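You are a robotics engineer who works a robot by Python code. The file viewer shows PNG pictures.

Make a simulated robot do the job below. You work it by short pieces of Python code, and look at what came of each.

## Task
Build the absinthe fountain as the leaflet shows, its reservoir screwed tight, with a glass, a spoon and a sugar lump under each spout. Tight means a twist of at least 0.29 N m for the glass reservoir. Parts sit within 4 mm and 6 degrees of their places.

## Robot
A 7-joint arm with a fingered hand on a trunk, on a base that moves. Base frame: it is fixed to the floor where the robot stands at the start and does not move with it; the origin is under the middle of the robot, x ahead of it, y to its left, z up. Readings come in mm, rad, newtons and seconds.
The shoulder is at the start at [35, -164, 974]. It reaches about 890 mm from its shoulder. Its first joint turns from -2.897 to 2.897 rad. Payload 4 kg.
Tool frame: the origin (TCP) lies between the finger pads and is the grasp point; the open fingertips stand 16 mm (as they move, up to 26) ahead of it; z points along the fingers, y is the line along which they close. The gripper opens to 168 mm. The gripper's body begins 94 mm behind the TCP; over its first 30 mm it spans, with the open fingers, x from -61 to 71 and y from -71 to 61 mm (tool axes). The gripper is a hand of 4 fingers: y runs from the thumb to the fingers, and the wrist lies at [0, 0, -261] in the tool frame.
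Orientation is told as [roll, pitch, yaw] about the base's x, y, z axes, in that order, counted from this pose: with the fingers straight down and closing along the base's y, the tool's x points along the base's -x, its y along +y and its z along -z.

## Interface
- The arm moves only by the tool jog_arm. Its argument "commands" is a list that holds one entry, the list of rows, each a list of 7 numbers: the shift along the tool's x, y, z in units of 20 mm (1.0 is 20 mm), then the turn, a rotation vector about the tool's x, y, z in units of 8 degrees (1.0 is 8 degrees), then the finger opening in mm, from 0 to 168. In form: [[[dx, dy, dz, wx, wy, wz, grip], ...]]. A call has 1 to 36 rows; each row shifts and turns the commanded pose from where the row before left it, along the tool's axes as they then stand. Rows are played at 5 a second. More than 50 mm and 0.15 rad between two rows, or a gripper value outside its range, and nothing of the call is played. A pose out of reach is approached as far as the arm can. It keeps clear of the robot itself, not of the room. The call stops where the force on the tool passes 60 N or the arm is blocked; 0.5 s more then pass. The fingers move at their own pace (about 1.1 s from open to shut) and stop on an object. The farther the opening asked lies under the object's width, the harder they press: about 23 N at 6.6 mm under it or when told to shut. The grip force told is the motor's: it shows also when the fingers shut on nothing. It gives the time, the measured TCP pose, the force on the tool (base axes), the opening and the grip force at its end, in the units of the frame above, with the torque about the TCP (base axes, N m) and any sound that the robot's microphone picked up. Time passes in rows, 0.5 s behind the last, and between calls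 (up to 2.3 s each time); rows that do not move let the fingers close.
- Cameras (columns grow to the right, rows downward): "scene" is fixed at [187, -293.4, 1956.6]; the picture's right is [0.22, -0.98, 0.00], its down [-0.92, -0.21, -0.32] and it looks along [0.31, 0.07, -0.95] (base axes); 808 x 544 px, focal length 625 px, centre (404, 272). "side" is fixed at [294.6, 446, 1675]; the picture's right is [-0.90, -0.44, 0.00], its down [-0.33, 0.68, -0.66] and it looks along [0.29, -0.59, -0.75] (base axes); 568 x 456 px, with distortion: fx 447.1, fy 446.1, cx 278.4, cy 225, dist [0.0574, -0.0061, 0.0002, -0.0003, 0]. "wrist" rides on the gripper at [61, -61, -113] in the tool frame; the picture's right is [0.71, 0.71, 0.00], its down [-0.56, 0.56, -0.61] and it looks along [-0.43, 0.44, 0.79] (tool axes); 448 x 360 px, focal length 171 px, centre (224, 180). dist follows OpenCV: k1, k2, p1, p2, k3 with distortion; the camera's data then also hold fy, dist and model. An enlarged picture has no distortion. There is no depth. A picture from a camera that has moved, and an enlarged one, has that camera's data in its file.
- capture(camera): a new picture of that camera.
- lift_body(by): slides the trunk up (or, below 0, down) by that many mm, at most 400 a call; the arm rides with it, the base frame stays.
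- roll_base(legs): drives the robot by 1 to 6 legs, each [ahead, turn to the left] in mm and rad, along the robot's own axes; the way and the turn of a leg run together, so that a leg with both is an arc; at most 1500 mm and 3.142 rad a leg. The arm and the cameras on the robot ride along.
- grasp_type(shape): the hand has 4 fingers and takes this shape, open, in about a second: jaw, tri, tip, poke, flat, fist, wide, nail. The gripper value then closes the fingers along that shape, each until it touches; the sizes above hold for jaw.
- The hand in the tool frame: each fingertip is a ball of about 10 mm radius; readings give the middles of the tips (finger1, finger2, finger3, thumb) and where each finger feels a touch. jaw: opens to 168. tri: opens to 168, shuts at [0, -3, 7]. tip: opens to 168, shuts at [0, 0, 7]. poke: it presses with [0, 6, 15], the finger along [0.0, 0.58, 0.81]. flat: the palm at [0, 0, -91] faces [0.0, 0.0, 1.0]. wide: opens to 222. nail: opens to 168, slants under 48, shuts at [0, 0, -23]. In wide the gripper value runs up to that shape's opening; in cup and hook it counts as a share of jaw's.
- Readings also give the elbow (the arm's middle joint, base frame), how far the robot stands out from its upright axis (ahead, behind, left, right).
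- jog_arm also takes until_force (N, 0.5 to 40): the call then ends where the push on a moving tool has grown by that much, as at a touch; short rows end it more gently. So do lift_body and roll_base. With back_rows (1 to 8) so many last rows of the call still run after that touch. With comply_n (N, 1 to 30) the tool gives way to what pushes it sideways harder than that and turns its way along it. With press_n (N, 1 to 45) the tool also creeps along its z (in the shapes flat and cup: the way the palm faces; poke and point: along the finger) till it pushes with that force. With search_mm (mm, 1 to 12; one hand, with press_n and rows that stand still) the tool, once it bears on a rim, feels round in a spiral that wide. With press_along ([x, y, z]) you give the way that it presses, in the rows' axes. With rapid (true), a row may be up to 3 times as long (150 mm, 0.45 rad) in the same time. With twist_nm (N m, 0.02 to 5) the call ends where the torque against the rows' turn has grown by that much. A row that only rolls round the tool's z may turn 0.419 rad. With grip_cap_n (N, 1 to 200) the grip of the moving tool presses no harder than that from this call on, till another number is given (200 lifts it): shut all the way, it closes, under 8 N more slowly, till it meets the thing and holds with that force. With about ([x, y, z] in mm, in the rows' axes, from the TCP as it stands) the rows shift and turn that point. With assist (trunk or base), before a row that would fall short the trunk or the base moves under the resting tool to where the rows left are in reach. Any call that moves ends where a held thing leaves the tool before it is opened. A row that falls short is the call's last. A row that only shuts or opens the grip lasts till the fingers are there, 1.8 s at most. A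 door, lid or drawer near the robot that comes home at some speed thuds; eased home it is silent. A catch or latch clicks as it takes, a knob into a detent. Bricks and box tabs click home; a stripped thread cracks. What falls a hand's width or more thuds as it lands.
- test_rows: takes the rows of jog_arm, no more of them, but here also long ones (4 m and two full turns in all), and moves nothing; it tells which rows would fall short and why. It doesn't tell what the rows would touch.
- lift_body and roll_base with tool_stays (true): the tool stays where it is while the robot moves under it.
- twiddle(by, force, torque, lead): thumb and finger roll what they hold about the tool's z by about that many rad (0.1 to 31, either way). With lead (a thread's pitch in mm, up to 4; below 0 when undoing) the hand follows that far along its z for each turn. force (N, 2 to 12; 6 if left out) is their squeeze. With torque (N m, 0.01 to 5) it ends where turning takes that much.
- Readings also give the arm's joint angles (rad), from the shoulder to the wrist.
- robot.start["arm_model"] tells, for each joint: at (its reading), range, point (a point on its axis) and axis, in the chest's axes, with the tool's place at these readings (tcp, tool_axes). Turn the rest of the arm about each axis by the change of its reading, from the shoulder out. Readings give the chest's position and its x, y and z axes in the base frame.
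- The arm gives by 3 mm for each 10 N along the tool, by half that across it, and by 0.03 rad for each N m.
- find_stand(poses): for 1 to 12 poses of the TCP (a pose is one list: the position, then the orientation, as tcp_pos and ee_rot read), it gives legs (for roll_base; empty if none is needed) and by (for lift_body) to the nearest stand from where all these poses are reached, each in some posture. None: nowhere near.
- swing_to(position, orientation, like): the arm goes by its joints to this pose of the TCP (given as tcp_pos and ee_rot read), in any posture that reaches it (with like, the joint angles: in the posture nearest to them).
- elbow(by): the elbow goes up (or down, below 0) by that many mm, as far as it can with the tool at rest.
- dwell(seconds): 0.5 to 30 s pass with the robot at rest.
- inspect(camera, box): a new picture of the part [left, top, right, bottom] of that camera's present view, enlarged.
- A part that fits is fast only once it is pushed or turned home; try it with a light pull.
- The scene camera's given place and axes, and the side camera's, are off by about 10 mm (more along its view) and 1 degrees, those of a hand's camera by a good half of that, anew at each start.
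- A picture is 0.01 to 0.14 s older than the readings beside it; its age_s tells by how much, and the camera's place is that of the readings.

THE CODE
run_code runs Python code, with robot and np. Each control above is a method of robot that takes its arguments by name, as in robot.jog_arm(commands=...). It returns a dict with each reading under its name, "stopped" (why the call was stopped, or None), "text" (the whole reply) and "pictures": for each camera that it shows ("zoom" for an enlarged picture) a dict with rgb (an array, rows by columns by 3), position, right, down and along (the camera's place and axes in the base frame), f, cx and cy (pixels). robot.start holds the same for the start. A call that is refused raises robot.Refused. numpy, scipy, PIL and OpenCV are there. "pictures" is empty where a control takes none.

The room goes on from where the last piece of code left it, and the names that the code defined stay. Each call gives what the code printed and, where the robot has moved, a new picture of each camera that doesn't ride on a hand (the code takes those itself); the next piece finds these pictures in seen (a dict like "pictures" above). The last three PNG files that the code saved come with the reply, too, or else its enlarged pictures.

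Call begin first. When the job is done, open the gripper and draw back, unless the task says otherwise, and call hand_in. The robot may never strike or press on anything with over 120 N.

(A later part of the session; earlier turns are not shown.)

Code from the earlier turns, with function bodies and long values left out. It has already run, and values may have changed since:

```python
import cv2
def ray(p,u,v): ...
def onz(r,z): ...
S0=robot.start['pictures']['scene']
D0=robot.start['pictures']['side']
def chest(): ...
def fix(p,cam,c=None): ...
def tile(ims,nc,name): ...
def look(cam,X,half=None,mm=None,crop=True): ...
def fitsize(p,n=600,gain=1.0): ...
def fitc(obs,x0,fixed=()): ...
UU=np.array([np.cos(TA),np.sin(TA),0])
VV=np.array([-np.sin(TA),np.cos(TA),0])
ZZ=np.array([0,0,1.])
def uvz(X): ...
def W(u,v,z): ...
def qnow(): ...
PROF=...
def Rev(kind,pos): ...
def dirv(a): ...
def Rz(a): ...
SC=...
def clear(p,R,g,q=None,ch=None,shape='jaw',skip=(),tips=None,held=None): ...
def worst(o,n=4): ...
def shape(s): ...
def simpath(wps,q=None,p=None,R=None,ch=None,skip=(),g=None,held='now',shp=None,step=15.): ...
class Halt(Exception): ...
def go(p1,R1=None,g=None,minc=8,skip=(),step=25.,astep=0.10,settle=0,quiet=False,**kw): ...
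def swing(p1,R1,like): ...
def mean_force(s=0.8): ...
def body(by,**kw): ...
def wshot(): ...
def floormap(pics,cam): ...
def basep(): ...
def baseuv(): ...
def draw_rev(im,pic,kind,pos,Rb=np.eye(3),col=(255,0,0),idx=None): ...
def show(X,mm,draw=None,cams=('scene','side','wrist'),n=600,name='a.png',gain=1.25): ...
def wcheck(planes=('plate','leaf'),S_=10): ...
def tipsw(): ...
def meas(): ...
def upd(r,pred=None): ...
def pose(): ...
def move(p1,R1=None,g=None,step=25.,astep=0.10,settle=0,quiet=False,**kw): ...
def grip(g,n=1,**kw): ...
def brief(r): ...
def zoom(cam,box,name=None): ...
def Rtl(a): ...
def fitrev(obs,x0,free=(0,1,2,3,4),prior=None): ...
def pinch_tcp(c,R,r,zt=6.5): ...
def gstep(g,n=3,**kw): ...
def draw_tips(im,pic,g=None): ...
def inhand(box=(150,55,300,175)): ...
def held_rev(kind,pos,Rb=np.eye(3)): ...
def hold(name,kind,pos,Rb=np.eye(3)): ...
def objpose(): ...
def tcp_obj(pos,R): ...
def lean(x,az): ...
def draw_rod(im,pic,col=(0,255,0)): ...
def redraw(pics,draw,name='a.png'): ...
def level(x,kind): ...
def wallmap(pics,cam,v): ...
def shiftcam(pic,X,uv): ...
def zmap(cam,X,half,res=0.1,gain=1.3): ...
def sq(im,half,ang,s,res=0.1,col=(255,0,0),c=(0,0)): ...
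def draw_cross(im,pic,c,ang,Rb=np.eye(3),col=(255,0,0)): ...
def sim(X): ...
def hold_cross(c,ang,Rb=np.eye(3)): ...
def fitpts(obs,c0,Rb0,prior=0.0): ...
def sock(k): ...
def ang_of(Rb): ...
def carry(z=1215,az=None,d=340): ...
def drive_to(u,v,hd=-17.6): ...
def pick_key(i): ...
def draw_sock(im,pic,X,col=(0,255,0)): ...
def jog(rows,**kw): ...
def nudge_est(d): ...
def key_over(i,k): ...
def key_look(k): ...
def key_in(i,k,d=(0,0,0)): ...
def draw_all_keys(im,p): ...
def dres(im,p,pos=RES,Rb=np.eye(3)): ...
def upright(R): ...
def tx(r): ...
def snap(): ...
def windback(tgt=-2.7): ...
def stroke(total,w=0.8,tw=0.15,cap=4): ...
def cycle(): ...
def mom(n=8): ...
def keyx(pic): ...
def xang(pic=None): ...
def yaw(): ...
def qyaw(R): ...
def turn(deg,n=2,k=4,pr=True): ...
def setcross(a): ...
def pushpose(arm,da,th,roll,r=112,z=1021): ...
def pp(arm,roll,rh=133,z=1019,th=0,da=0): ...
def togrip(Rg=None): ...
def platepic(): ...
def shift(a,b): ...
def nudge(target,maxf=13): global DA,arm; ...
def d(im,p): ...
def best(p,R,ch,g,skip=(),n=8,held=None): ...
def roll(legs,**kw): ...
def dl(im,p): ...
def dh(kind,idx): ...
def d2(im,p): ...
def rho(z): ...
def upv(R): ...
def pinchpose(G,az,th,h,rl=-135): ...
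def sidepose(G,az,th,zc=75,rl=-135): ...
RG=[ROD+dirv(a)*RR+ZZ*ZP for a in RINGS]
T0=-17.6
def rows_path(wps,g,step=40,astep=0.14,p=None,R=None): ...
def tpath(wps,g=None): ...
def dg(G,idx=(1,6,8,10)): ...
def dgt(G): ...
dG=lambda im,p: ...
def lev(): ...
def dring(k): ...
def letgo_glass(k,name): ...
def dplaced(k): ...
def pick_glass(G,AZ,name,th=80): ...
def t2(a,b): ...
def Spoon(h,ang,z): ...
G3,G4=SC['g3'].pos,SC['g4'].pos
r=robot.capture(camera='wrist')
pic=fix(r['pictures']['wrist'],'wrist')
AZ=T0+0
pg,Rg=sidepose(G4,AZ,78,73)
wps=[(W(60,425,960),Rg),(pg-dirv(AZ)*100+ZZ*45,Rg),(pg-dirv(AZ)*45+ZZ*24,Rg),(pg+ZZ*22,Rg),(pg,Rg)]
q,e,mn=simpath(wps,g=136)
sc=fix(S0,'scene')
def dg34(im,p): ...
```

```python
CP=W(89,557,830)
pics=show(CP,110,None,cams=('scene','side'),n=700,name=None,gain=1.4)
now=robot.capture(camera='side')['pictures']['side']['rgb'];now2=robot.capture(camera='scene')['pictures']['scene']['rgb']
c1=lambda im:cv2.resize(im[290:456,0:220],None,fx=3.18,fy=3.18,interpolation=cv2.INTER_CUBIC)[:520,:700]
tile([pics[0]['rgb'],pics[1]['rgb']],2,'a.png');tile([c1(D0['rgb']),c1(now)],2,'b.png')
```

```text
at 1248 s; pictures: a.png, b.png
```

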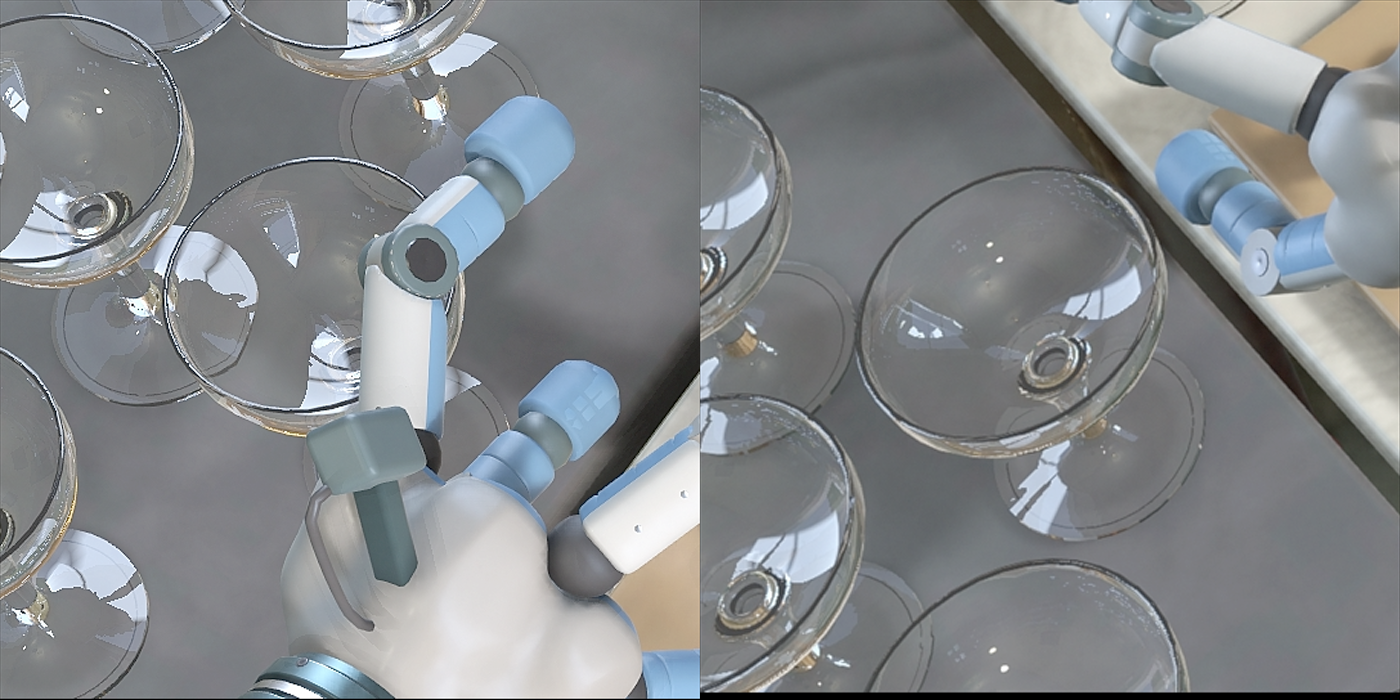

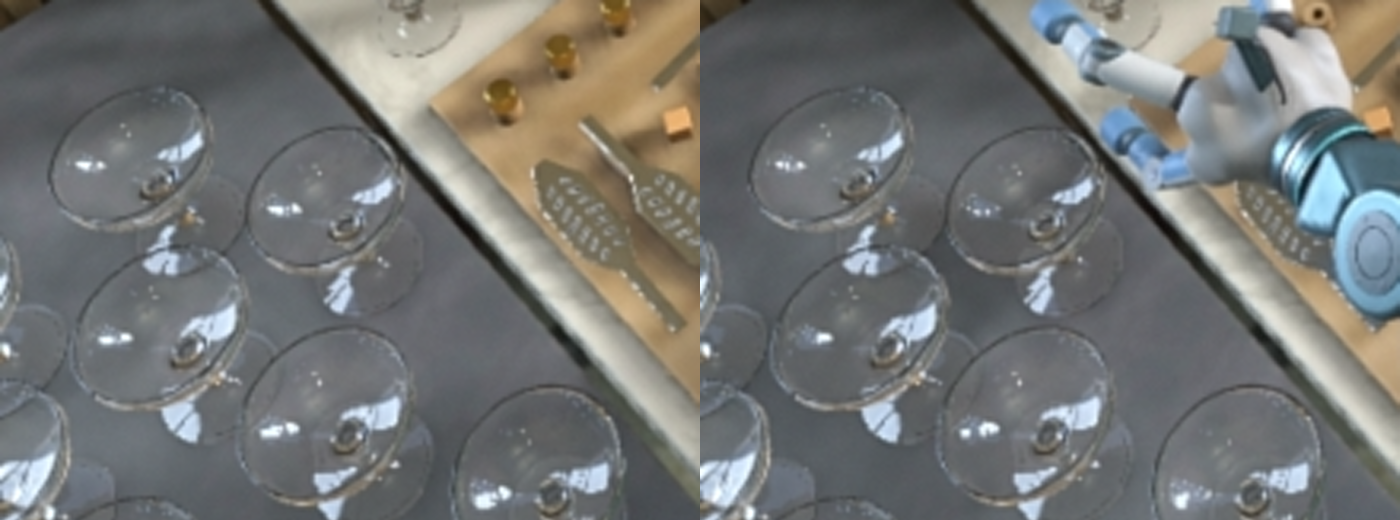

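```python
obs=[(pics[0],[(165,300),(185,235),(250,176),(320,158),(390,172),(200,378),(290,412),(350,400)]),
     (pics[1],[(158,340),(185,260),(270,190),(350,167),(425,190),(456,260),(420,355),(340,425),(260,440),(185,405)])]
x,e=fitc(obs,np.r_[CP[:2],860,48]);print(uvz(x[:3]),x[3],e)
zr,rr=x[2],x[3]
PROF['coupe']=[(0,0),(38,0),(38,3),(6,10),(6,zr-760-45),(35,zr-760-35),(rr+1,zr-760-15),(rr+1,zr-760),(0,zr-760)]
for i,rim in enumerate([(204,134),(135,220),(213,82),(146,163)]):
    c=onz(ray(sc,*rim),zr) if i else x[:3]
    print(uvz(c));SC['cp%d'%i]=Rev('coupe',np.r_[c[:2],760])
print(worst(clear(*pose(),138,qnow()),4))
q,e,mn=simpath(wps[2:],g=136);print(q.round(2),e,worst(mn,9))
```

```text
[ 89.58 559.36 866.7 ] 43.898568289295234 2.06
[ 89.58 559.36 866.7 ]
[-132.1   560.49  866.7 ]
[197.56 616.12 866.7 ]
[-23.57 618.92 866.7 ]
[(23.4, 'cp0', 'dist2'), (26.1, 'sock1', 'tip1'), (29.0, 'coupes', 'knuckle2'), (39.1, 'sock2', 'tip1')]
[-0.63  1.13  0.98  1.59 -0.63 -0.65  1.83] 0.00079311244684789 [(3.4, 'g4', 'tip3'), (6.8, 'tray', 'knuckle1'), (8.9, 'table', 'tip1'), (10.5, 'table2', 'tip2'), (12.5, 'leaflet', 'tip1'), (14.4, 'sock1', 'knuckle1'), (21.8, 'cp0', 'knuckle2'), (23.1, 'sock0', 'palm'), (27.7, 'coupes', 'j6')]
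at 1248 s; pictures: none, as the robot has not moved
```

```python
pg,Rg=sidepose(G4,AZ,77,73)
go(pg-dirv(AZ)*40+ZZ*24,Rg,138,minc=5,step=15)
pics=show(G4+ZZ*75,100,dgt(G4),cams=('scene','side','wrist'),n=660)
```

```text
t 1249.2 pos [809.84 106.3  858.63] rot [-1.265, 0.764, 1.473] F [-0.2  0.1 -0.3] M [-0.01, -0.02, 0.01] w 136.2 gf 0.1 stop 
    q [-0.69, 1.27, 0.88, 1.75, -0.73, -0.65, 1.72] clear [(15.9, 'sock1', 'knuckle1'), (19.8, 'g4', 'tip3'), (21.1, 'cp0', 'knuckle2')]
at 1249 s; pictures: scene, side, a.png
```

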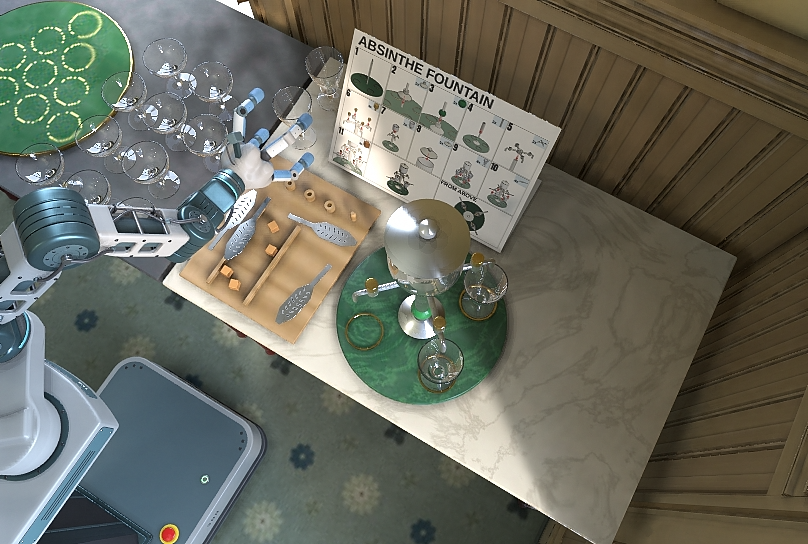

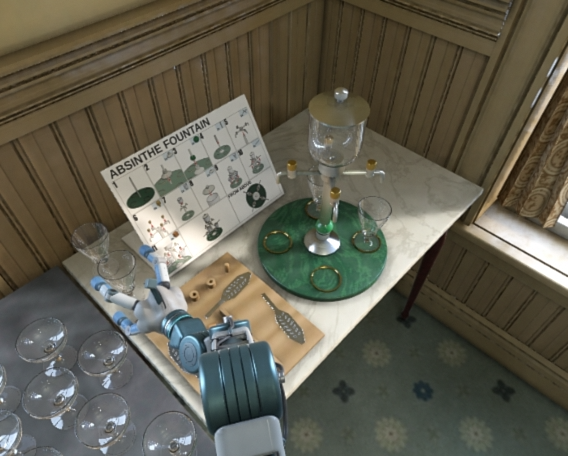

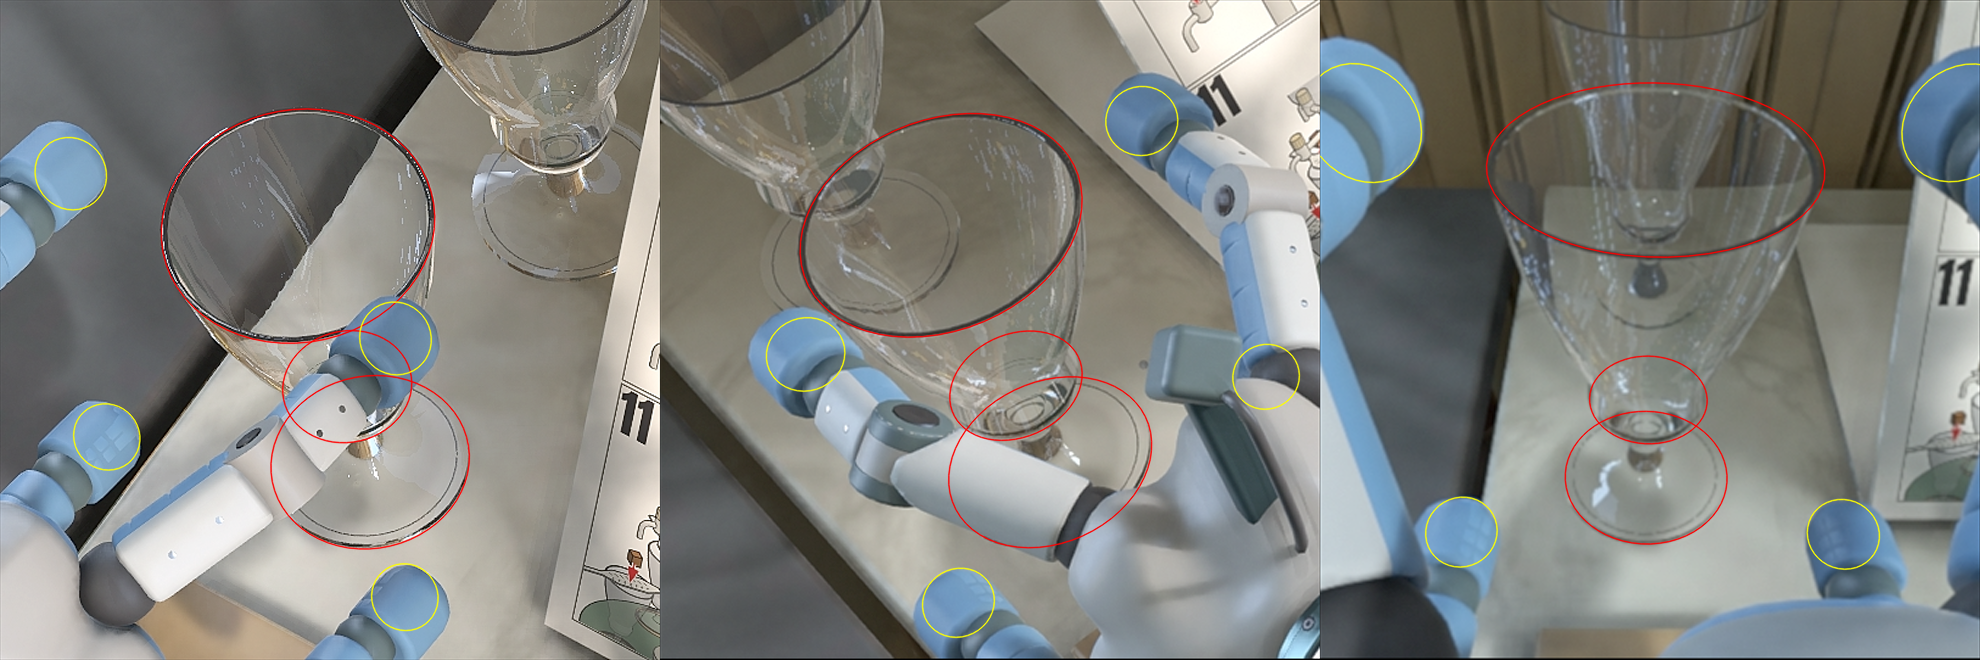

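```python
pick_glass(G4,AZ,'g4',77)
pics=show(objpose()[0]+ZZ*65,95,dG,cams=('scene','side','wrist'),n=660)
R=lev();o,_=objpose()
Ra=Rz(-15)@R;Rb_=Rz(-48)@R
wps=[(tcp_obj(np.r_[o[:2],835]-UU*15,R),R),(tcp_obj(W(110,390,845),R),R),(tcp_obj(W(70,230,835),Rz(-35)@R),Rz(-35)@R),(tcp_obj(W(72,150,815),Rb_),Rb_),(tcp_obj(RG[0]+ZZ*24,Rb_),Rb_)]
q,e,mn=simpath(wps);print(q.round(2),e,worst(mn,9));print(tpath(wps))
```

```text
0 w 84.3 gf 5.9 F [-0.2, 0.4, -0.2] tips [[58.9, 0.0, 7.5], [0.2, 35.2, 5.4], [-36.5, -0.3, 5.9], [0.0, -60.3, 7.3]] touch [[55.5, -6.1, 0.7], [-3.4, 29.4, 6.6], [-29.7, 3.7, 9.2], [7.0, -58.2, -5.1]]
t 1258.7 pos [848.19  94.41 848.11] rot [-1.256, 0.761, 1.48] F [ 1.2 -0.2 -1.4] M [0.03, -0.03, 0.01] w 84.3 gf 6.6 stop 
(array([-0.6,  0.6, -1.4]), array([-0.02, -0.01, -0.01]))
[-0.45  1.19  0.86  1.6   0.12 -0.66  2.45] 9.962175074980197e-05 [(23.8, 'plate', 'held'), (26.4, 'table', 'held'), (28.8, 'peg', 'held'), (31.6, 'coupes', 'j6'), (32.5, 'cp0', 'knuckle2'), (33.4, 'leaflet', 'tip1'), (36.9, 'tray', 'knuckle1'), (37.4, 'sock1', 'knuckle1'), (40.6, 'g3', 'held')]
('every row is in reach', 6)
at 1260 s; pictures: scene, side, a.png
```

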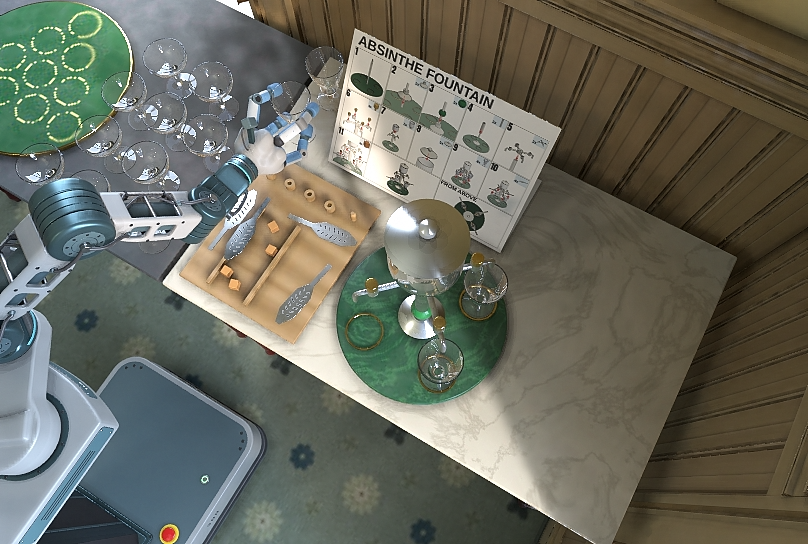

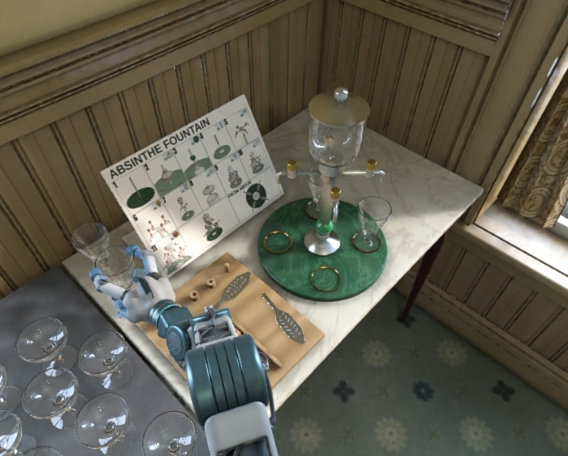

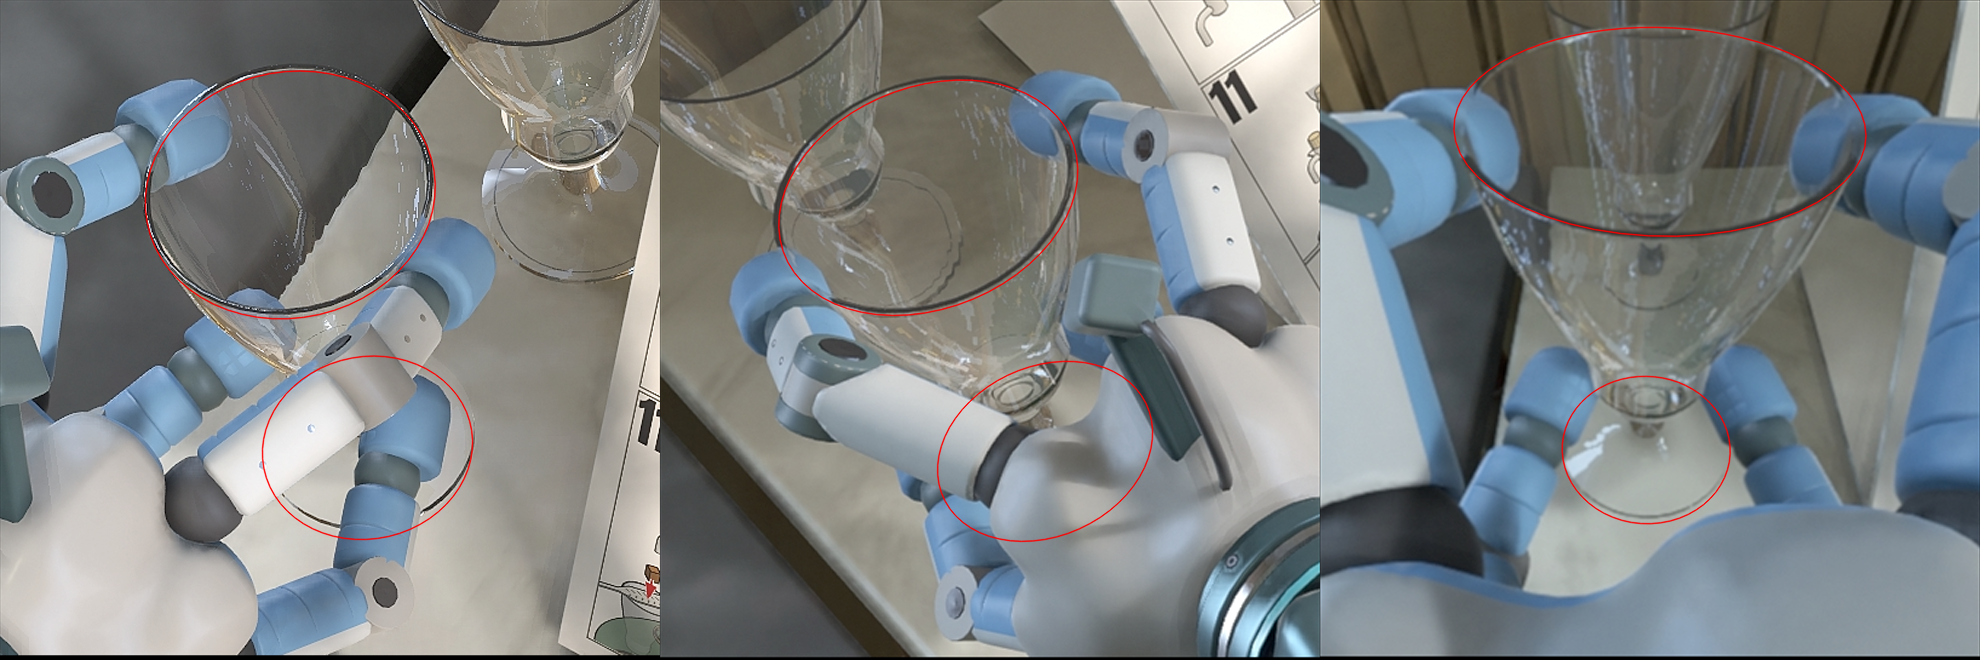

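```python
for w,Rw in wps: go(w,Rw,0,minc=10,step=14,astep=0.06)
go(tcp_obj(RG[0]+ZZ*9,Rb_),Rb_,0,minc=3,step=5)
pics=show(RG[0]+ZZ*55,85,dring(0),cams=('scene','side','wrist'),n=660,name='b.png',gain=1.5)
ims=[p_['rgb'] for p_ in pics];tile(ims,3,'a.png')
```

```text
t 1261.1 pos [834.02  98.82 909.16] rot [-1.254, 0.759, 1.483] F [-0.3 -0.2 -1.1] M [0.01, -0.01, -0.01] w 84.1 gf 6.1 stop 
    q [-0.65, 1.17, 0.74, 1.71, -0.59, -0.53, 1.91] clear [(26.4, 'table', 'held'), (31.6, 'coupes', 'j6'), (33.4, 'leaflet', 'tip1')]
t 1263.2 pos [724.38  89.22 919.22] rot [-1.257, 0.759, 1.48] F [ 0.7 -0.3 -1. ] M [-0.02, 0.01, -0.02] w 83.7 gf 6.4 stop 
    q [-0.65, 1.48, 0.6, 2.02, -0.94, -0.48, 1.56] clear [(32.4, 'cp0', 'knuckle2'), (38.2, 'coupes', 'knuckle2'), (50.4, 'leaflet', 'held')]
t 1267.0 pos [639.01 -48.58 908.54] rot [-1.251, 0.758, 0.879] F [-0.8 -0.7 -1.5] M [-0.05, 0.02, 0.04] w 83.6 gf 6.4 stop 
    q [-0.67, 1.37, 0.57, 1.99, -0.12, -0.76, 2.26] clear [(33.4, 'peg', 'held'), (50.7, 'sock3', 'held'), (53.3, 'sock2', 'held')]
t 1269.5 pos [ 618.47 -123.95  889.61] rot [-1.254, 0.757, 0.654] F [-0.1  1.  -2.1] M [-0.04, 0.04, 0.03] w 83.8 gf 6.2 stop 
    q [-0.63, 1.25, 0.75, 1.74, 0.26, -0.68, 2.57] clear [(28.7, 'peg', 'held'), (38.8, 'plate', 'held'), (45.1, 'spA', 'held')]
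t 1271.3 pos [ 606.47 -192.35  874.22] rot [-1.254, 0.757, 0.654] F [-0.7 -0.2 -1. ] M [0.03, 0.02, -0.01] w 83.4 gf 6.8 stop 
    q [-0.44, 1.19, 0.85, 1.61, 0.12, -0.65, 2.45] clear [(23.8, 'plate', 'held'), (40.0, 'table', 'held'), (41.4, 'foot', 'held')]
t 1272.7 pos [ 606.87 -192.14  858.61] rot [-1.246, 0.766, 0.649] F [ 0.1 -0.2 -1.9] M [0.02, -0.01, 0.0] w 83.5 gf 6.0 stop 
    q [-0.45, 1.18, 0.9, 1.59, 0.15, -0.68, 2.47] clear [(8.8, 'plate', 'held'), (25.0, 'table', 'held'), (38.0, 'foot', 'held')]
at 1273 s; pictures: scene, side, b.png, a.png
```

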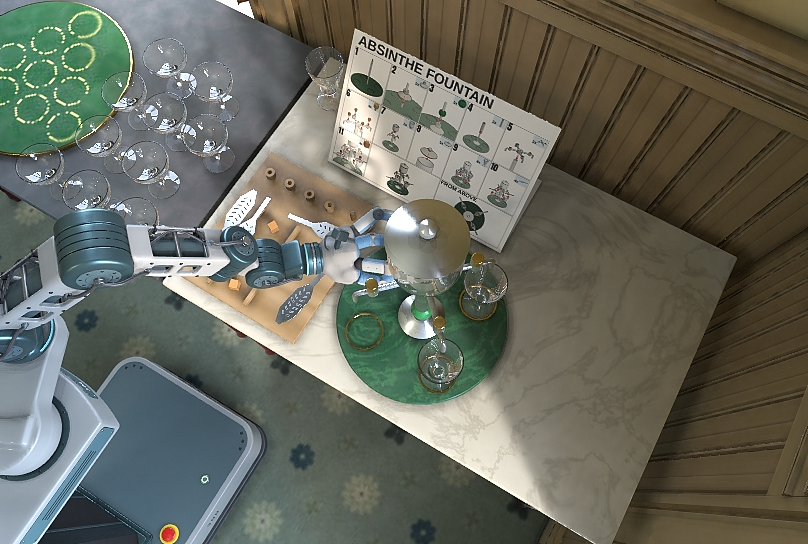

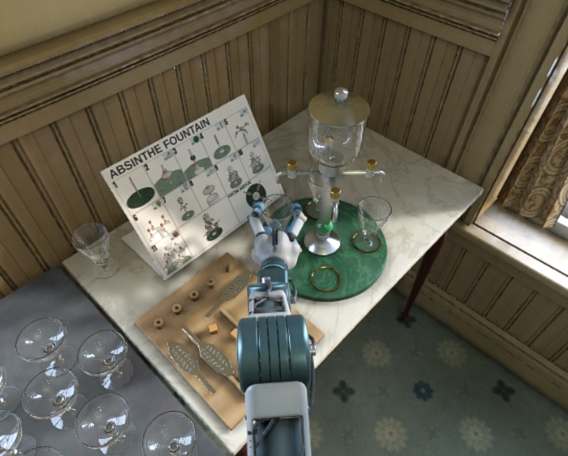

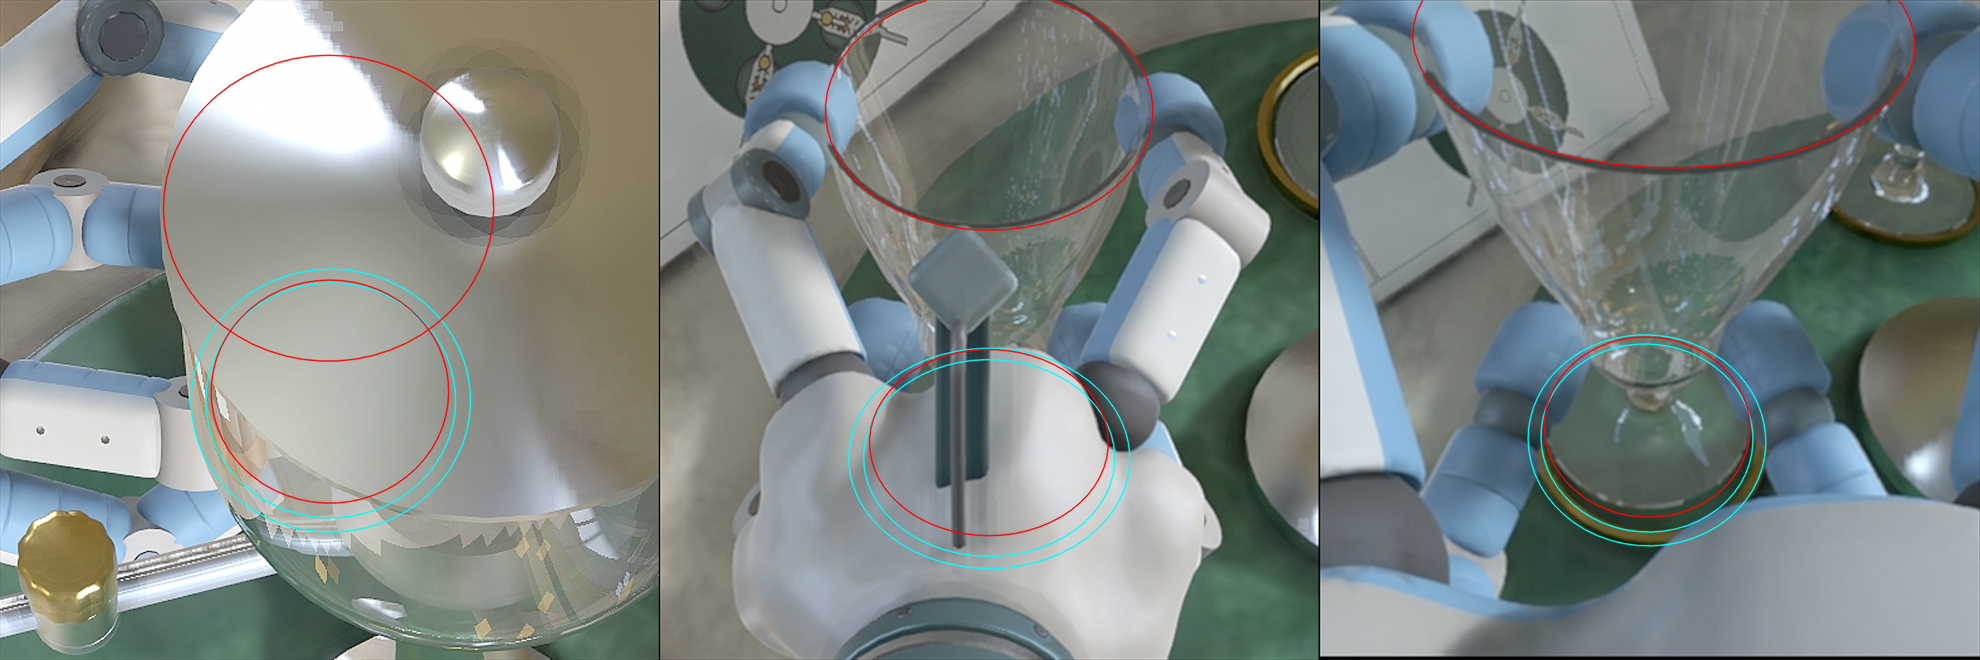

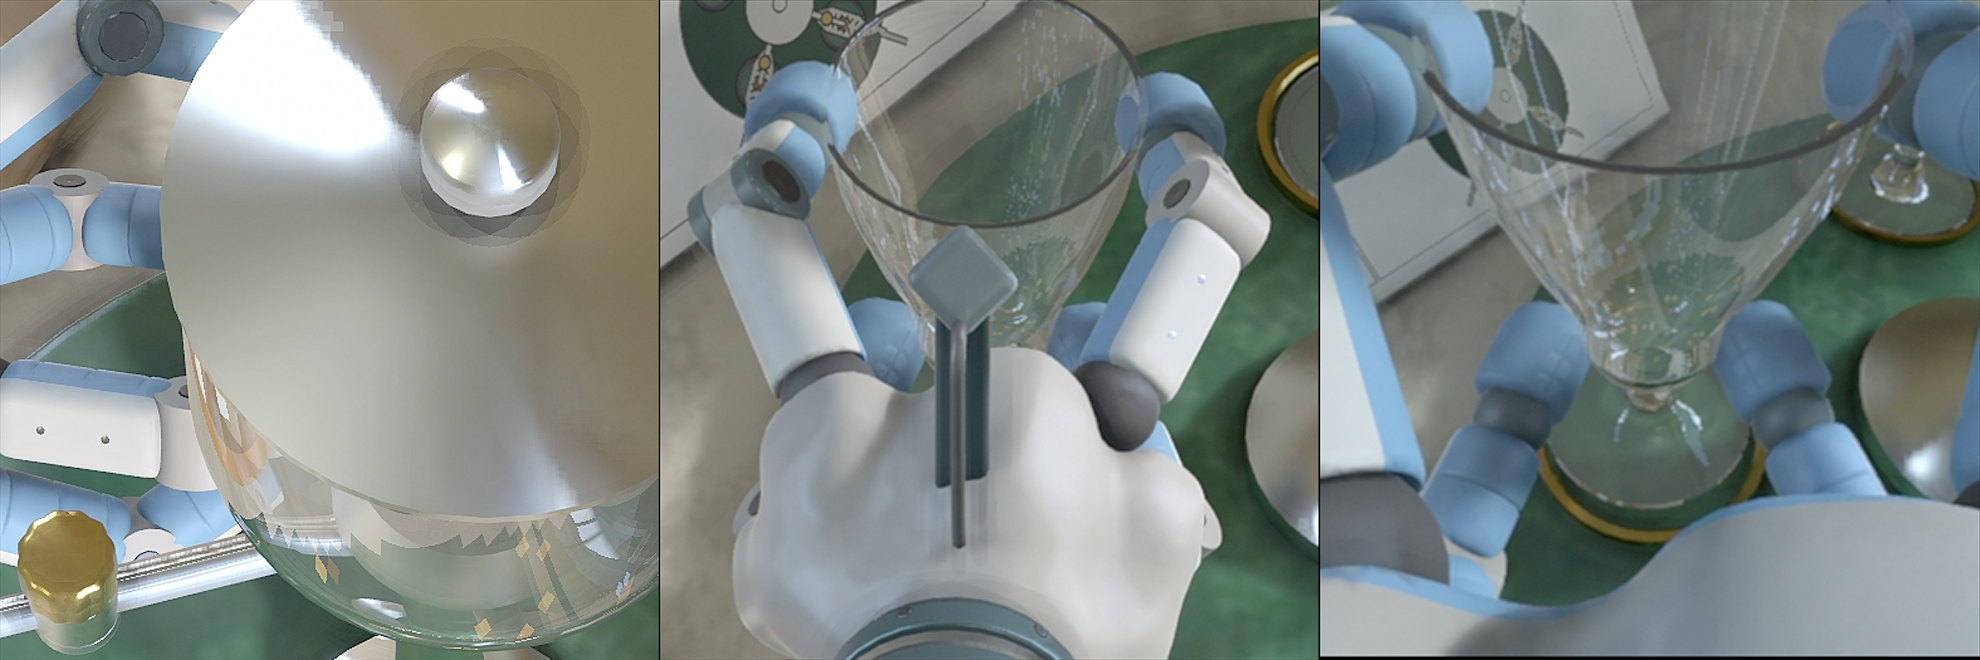

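```python
o,Ro=objpose()
pf=fitsize(look('wrist',RG[0]+ZZ*5,mm=50),660,1.6);pr=fitsize(look('wrist',o+ZZ*130,mm=50),660,1.5);pd_=fitsize(look('side',o+ZZ*130,mm=50),660,1.5)
tile([pf['rgb'],pr['rgb'],pd_['rgb']],3,'a.png')
```

```text
at 1273 s; pictures: a.png
```

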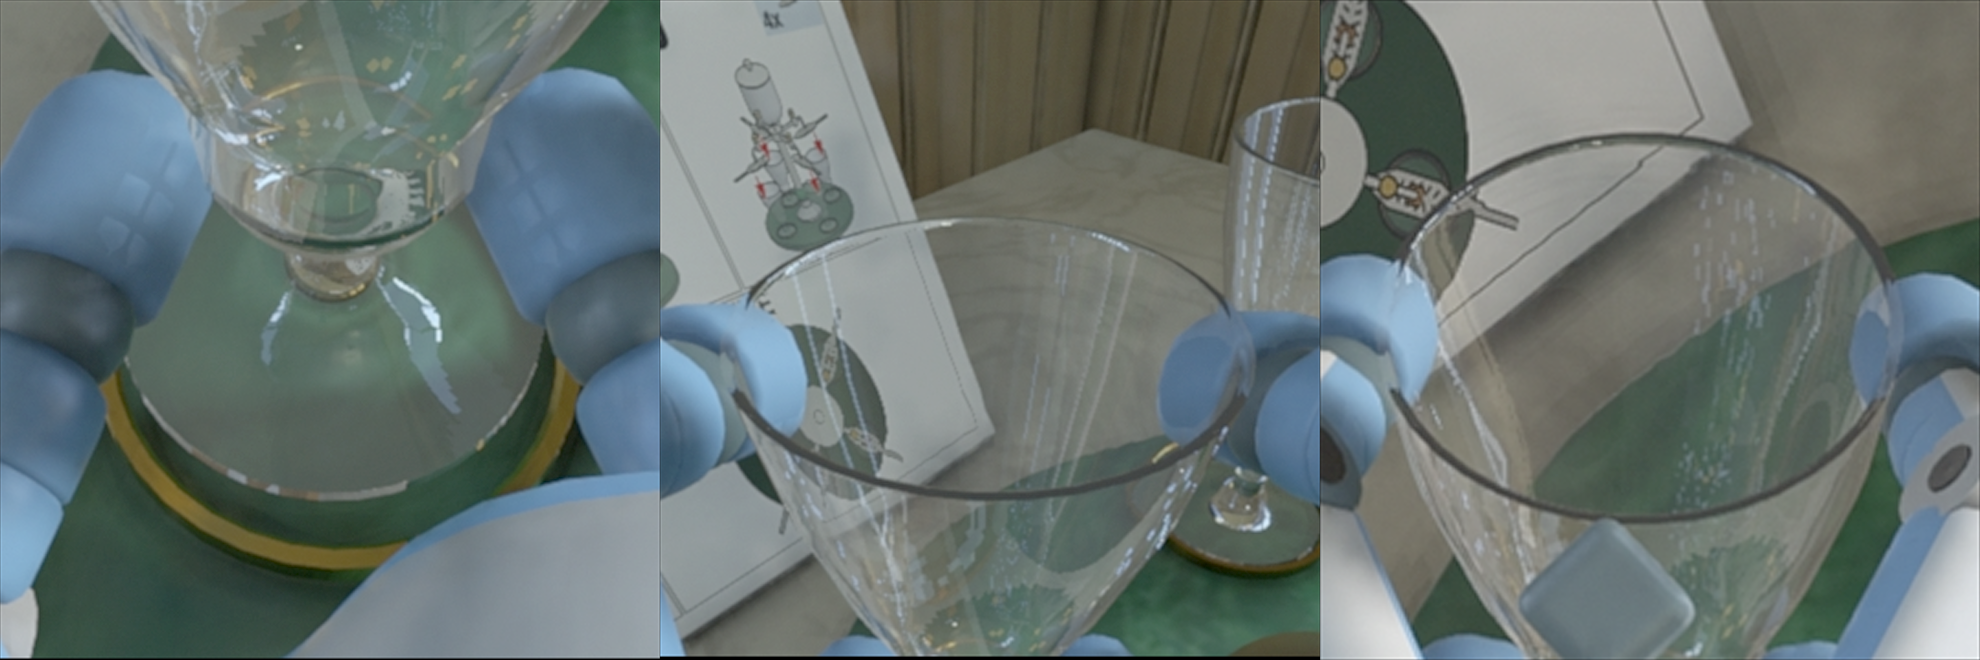

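```python
obs=[(pf,31.7,0.5,[(126,372),(160,430),(220,478),(280,496),(340,500),(405,493),(470,460),(520,405),(545,340)]),
(pr,39.1,129.6,[(75,390),(120,440),(210,480),(340,496),(470,478),(560,430),(95,290),(190,235),(330,218),(470,245),(560,305)]),
(pd_,39.1,129.6,[(80,262),(160,170),(310,135),(470,172),(570,278),(560,405),(470,485),(310,520),(170,485),(75,395)])]
x,e=fitrev(obs,np.r_[o,0,0],prior=[0,0,0.5,0,0]);print(x[:3]-o,np.degrees(x[3:]),e,x[:3]-RG[0])
xr,e=fitrev([(pf,35.3,3,[(110,390),(150,475),(240,540),(340,559),(545,455),(568,385)])],np.r_[RG[0],0,0],free=(0,1));print(xr[:3]-RG[0],e)
Rn=level(x,'glass');tg=(RG[0]+xr[:3])/2
r=move(tcp_obj(tg+ZZ*4.5,Rn),Rn,0,step=2,settle=1)
pics=show(RG[0]+ZZ*5,50,dring(0),cams=('wrist',),n=800,gain=1.6)
```

```text
[ 1.37 -2.33  0.25] [-1.01 -0.15] 2.57 [ 1.39 -2.12  8.93]
[-1.   -0.66  0.  ] 0.3
t 1274.1 pos [ 605.  -191.6  854.1] rot [-1.241, 0.755, 0.652] F [-0.8  0.4 -1.3] M [-0.02, -0.01, 0.02] w 83.5 gf 5.9 stop
at 1274 s; pictures: scene, side, a.png
```

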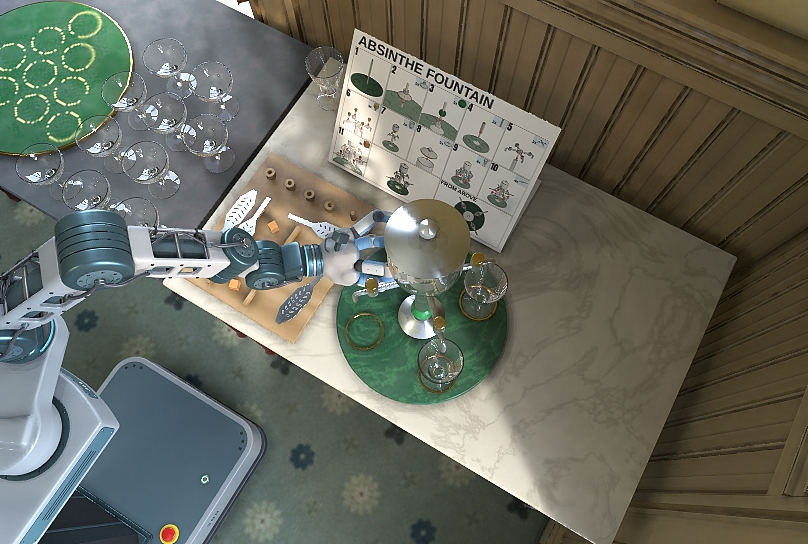

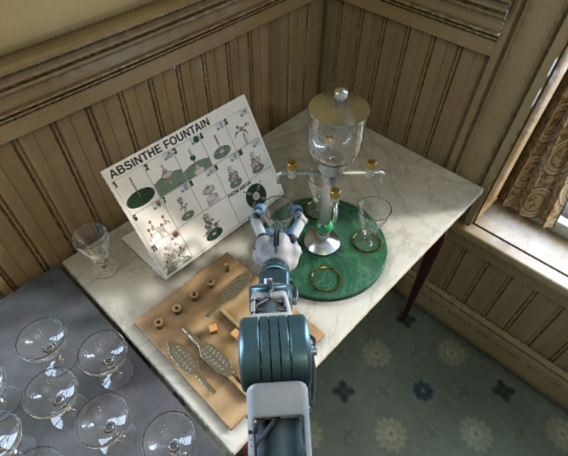

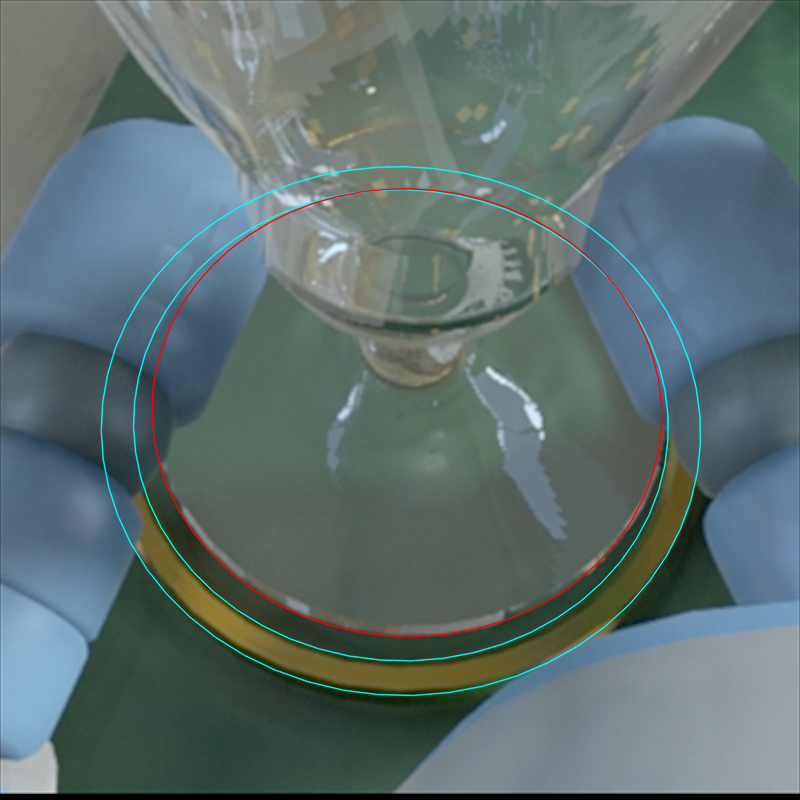

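```python
r=move(tcp_obj(tg-ZZ*2.5,Rn),Rn,0,step=1.2,until_force=2.5)
print(objpose()[0]-RG[0],mean_force())
pics=show(RG[0]+ZZ*5,50,None,cams=('wrist',),n=800,gain=1.6)
```

```text
t 1276.2 pos [ 605.2  -191.94  849.36] rot [-1.229, 0.751, 0.661] F [-0.2  0.   1. ] M [0.02, 0.03, -0.02] w 83.4 gf 5.8 stop stopped in row 6: the force on the tool changed by as much a
[-0.36 -0.46 -0.47] (array([ 0.8, -0.5,  0.4]), array([ 0.01,  0.03, -0.02]))
at 1277 s; pictures: scene, side, a.png
```

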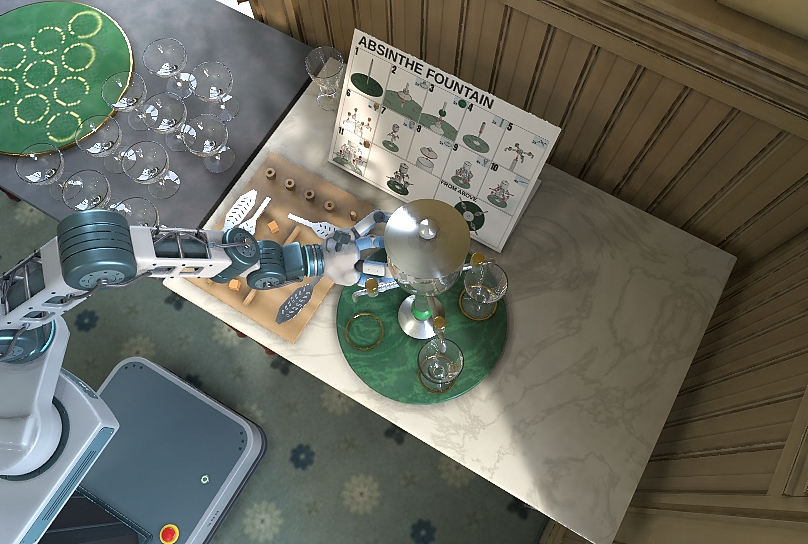

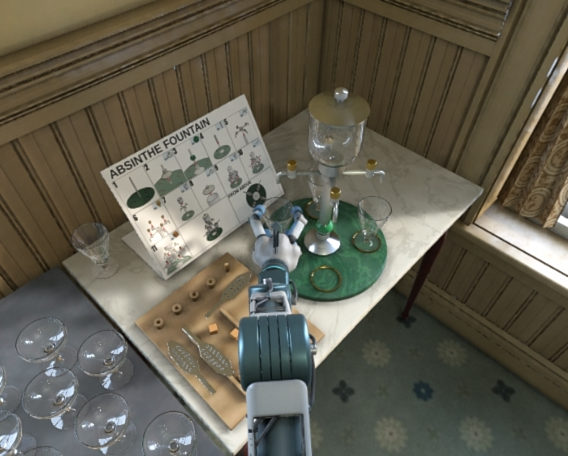

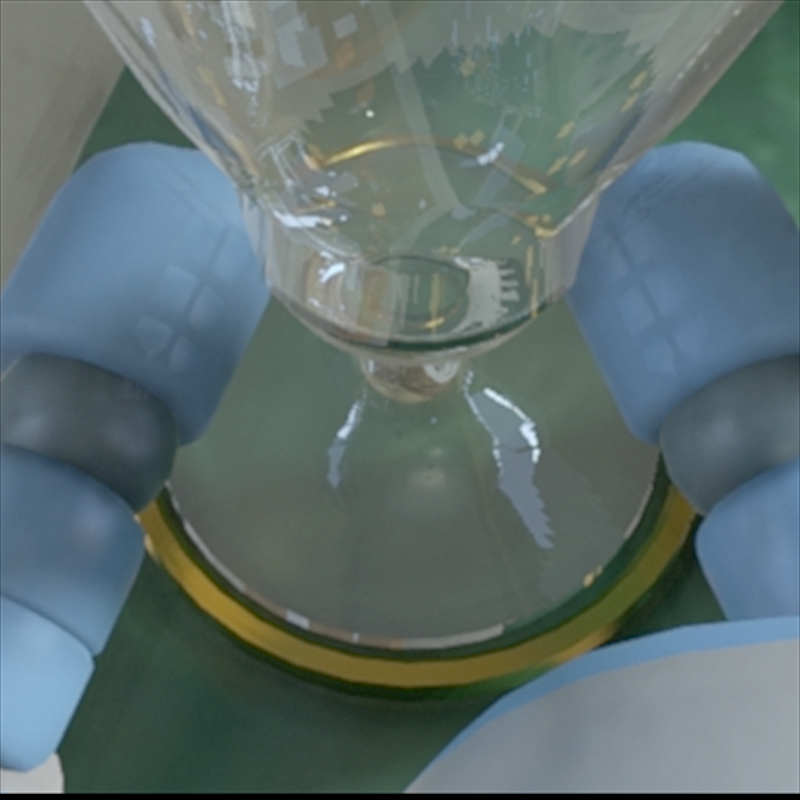

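```python
f=letgo_glass(0,'gF')
pics=show(RG[0]+ZZ*65,85,dplaced(0),cams=('side','wrist'),n=800)
AZ=T0-2
pg,Rg=sidepose(G3,AZ,78,73)
wps=[(W(20,300,930),Rz(-20)@Rg),(W(100,425,930),Rg),(pg-dirv(AZ)*130+ZZ*50,Rg),(pg-dirv(AZ)*40+ZZ*24,Rg),(pg+ZZ*22,Rg),(pg,Rg)]
q,e,mn=simpath(wps,g=136);print(q.round(2),e,worst(mn,8));print(tpath(wps))
```

```text
t 1282.4 pos [ 565.88 -105.17  870.7 ] rot [-1.229, 0.753, 0.662] F [-0.1  0.1 -0.1] M [-0.01, 0.02, -0.02] w 134.3 gf 0.1 stop 
    q [-0.64, 1.37, 0.69, 1.94, 0.16, -0.81, 2.5] clear [(6.3, 'gF', 'tip3'), (20.0, 'plate', 'tip1'), (30.0, 'foot', 'tip1')]
[-0.41  0.71  1.21  1.06 -0.29 -0.47  2.17] 0.0007374883197883727 [(3.4, 'g3', 'tip3'), (7.9, 'leaflet', 'knuckle0'), (8.8, 'cp0', 'j6'), (8.9, 'table', 'tip1'), (11.6, 'table2', 'tip2'), (15.8, 'leafbase', 'knuckle1'), (19.2, 'coupes', 'j6'), (34.3, 'plate', 'tip1')]
('every row is in reach', 8)
at 1282 s; pictures: scene, side, a.png
```

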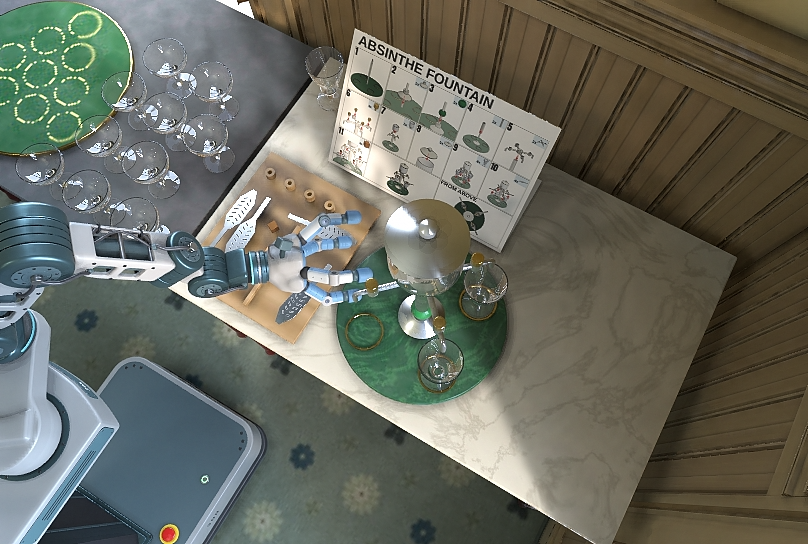

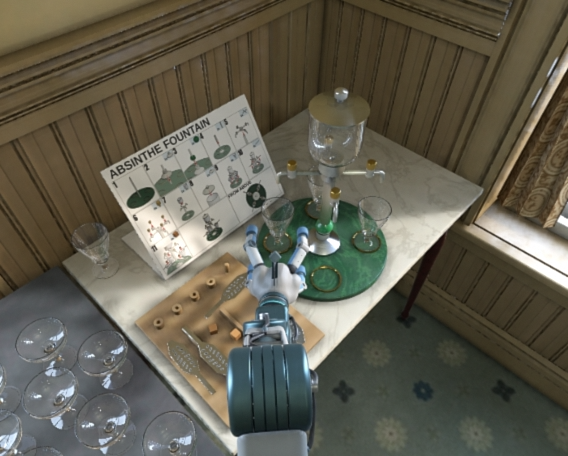

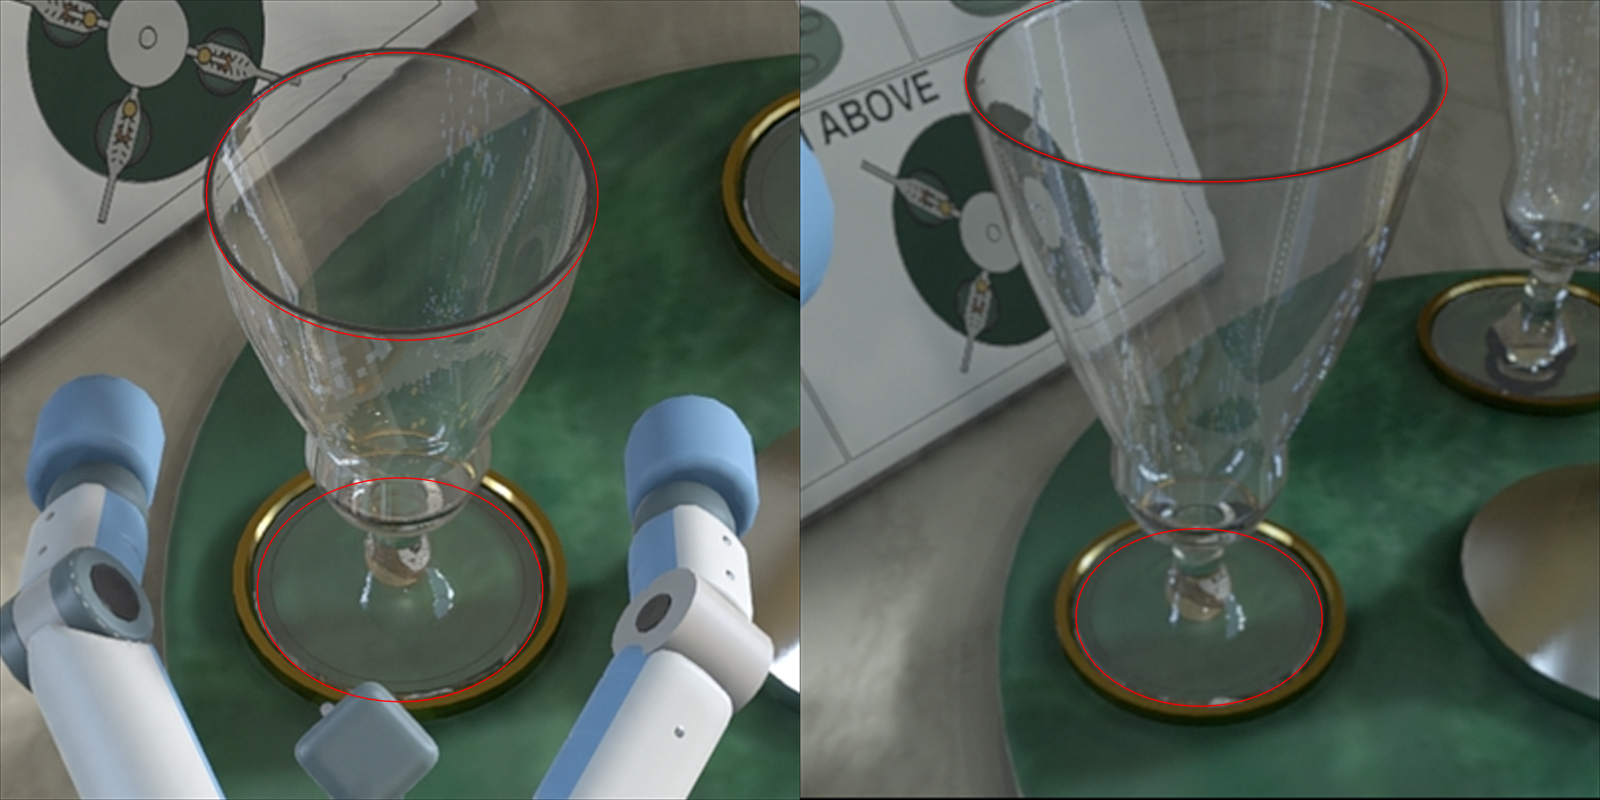

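```python
XL=W(275,350,895)
pics=show(XL,190,None,cams=('scene','side'),n=950,gain=1.3)
```

```text
at 1282 s; pictures: a.png
```

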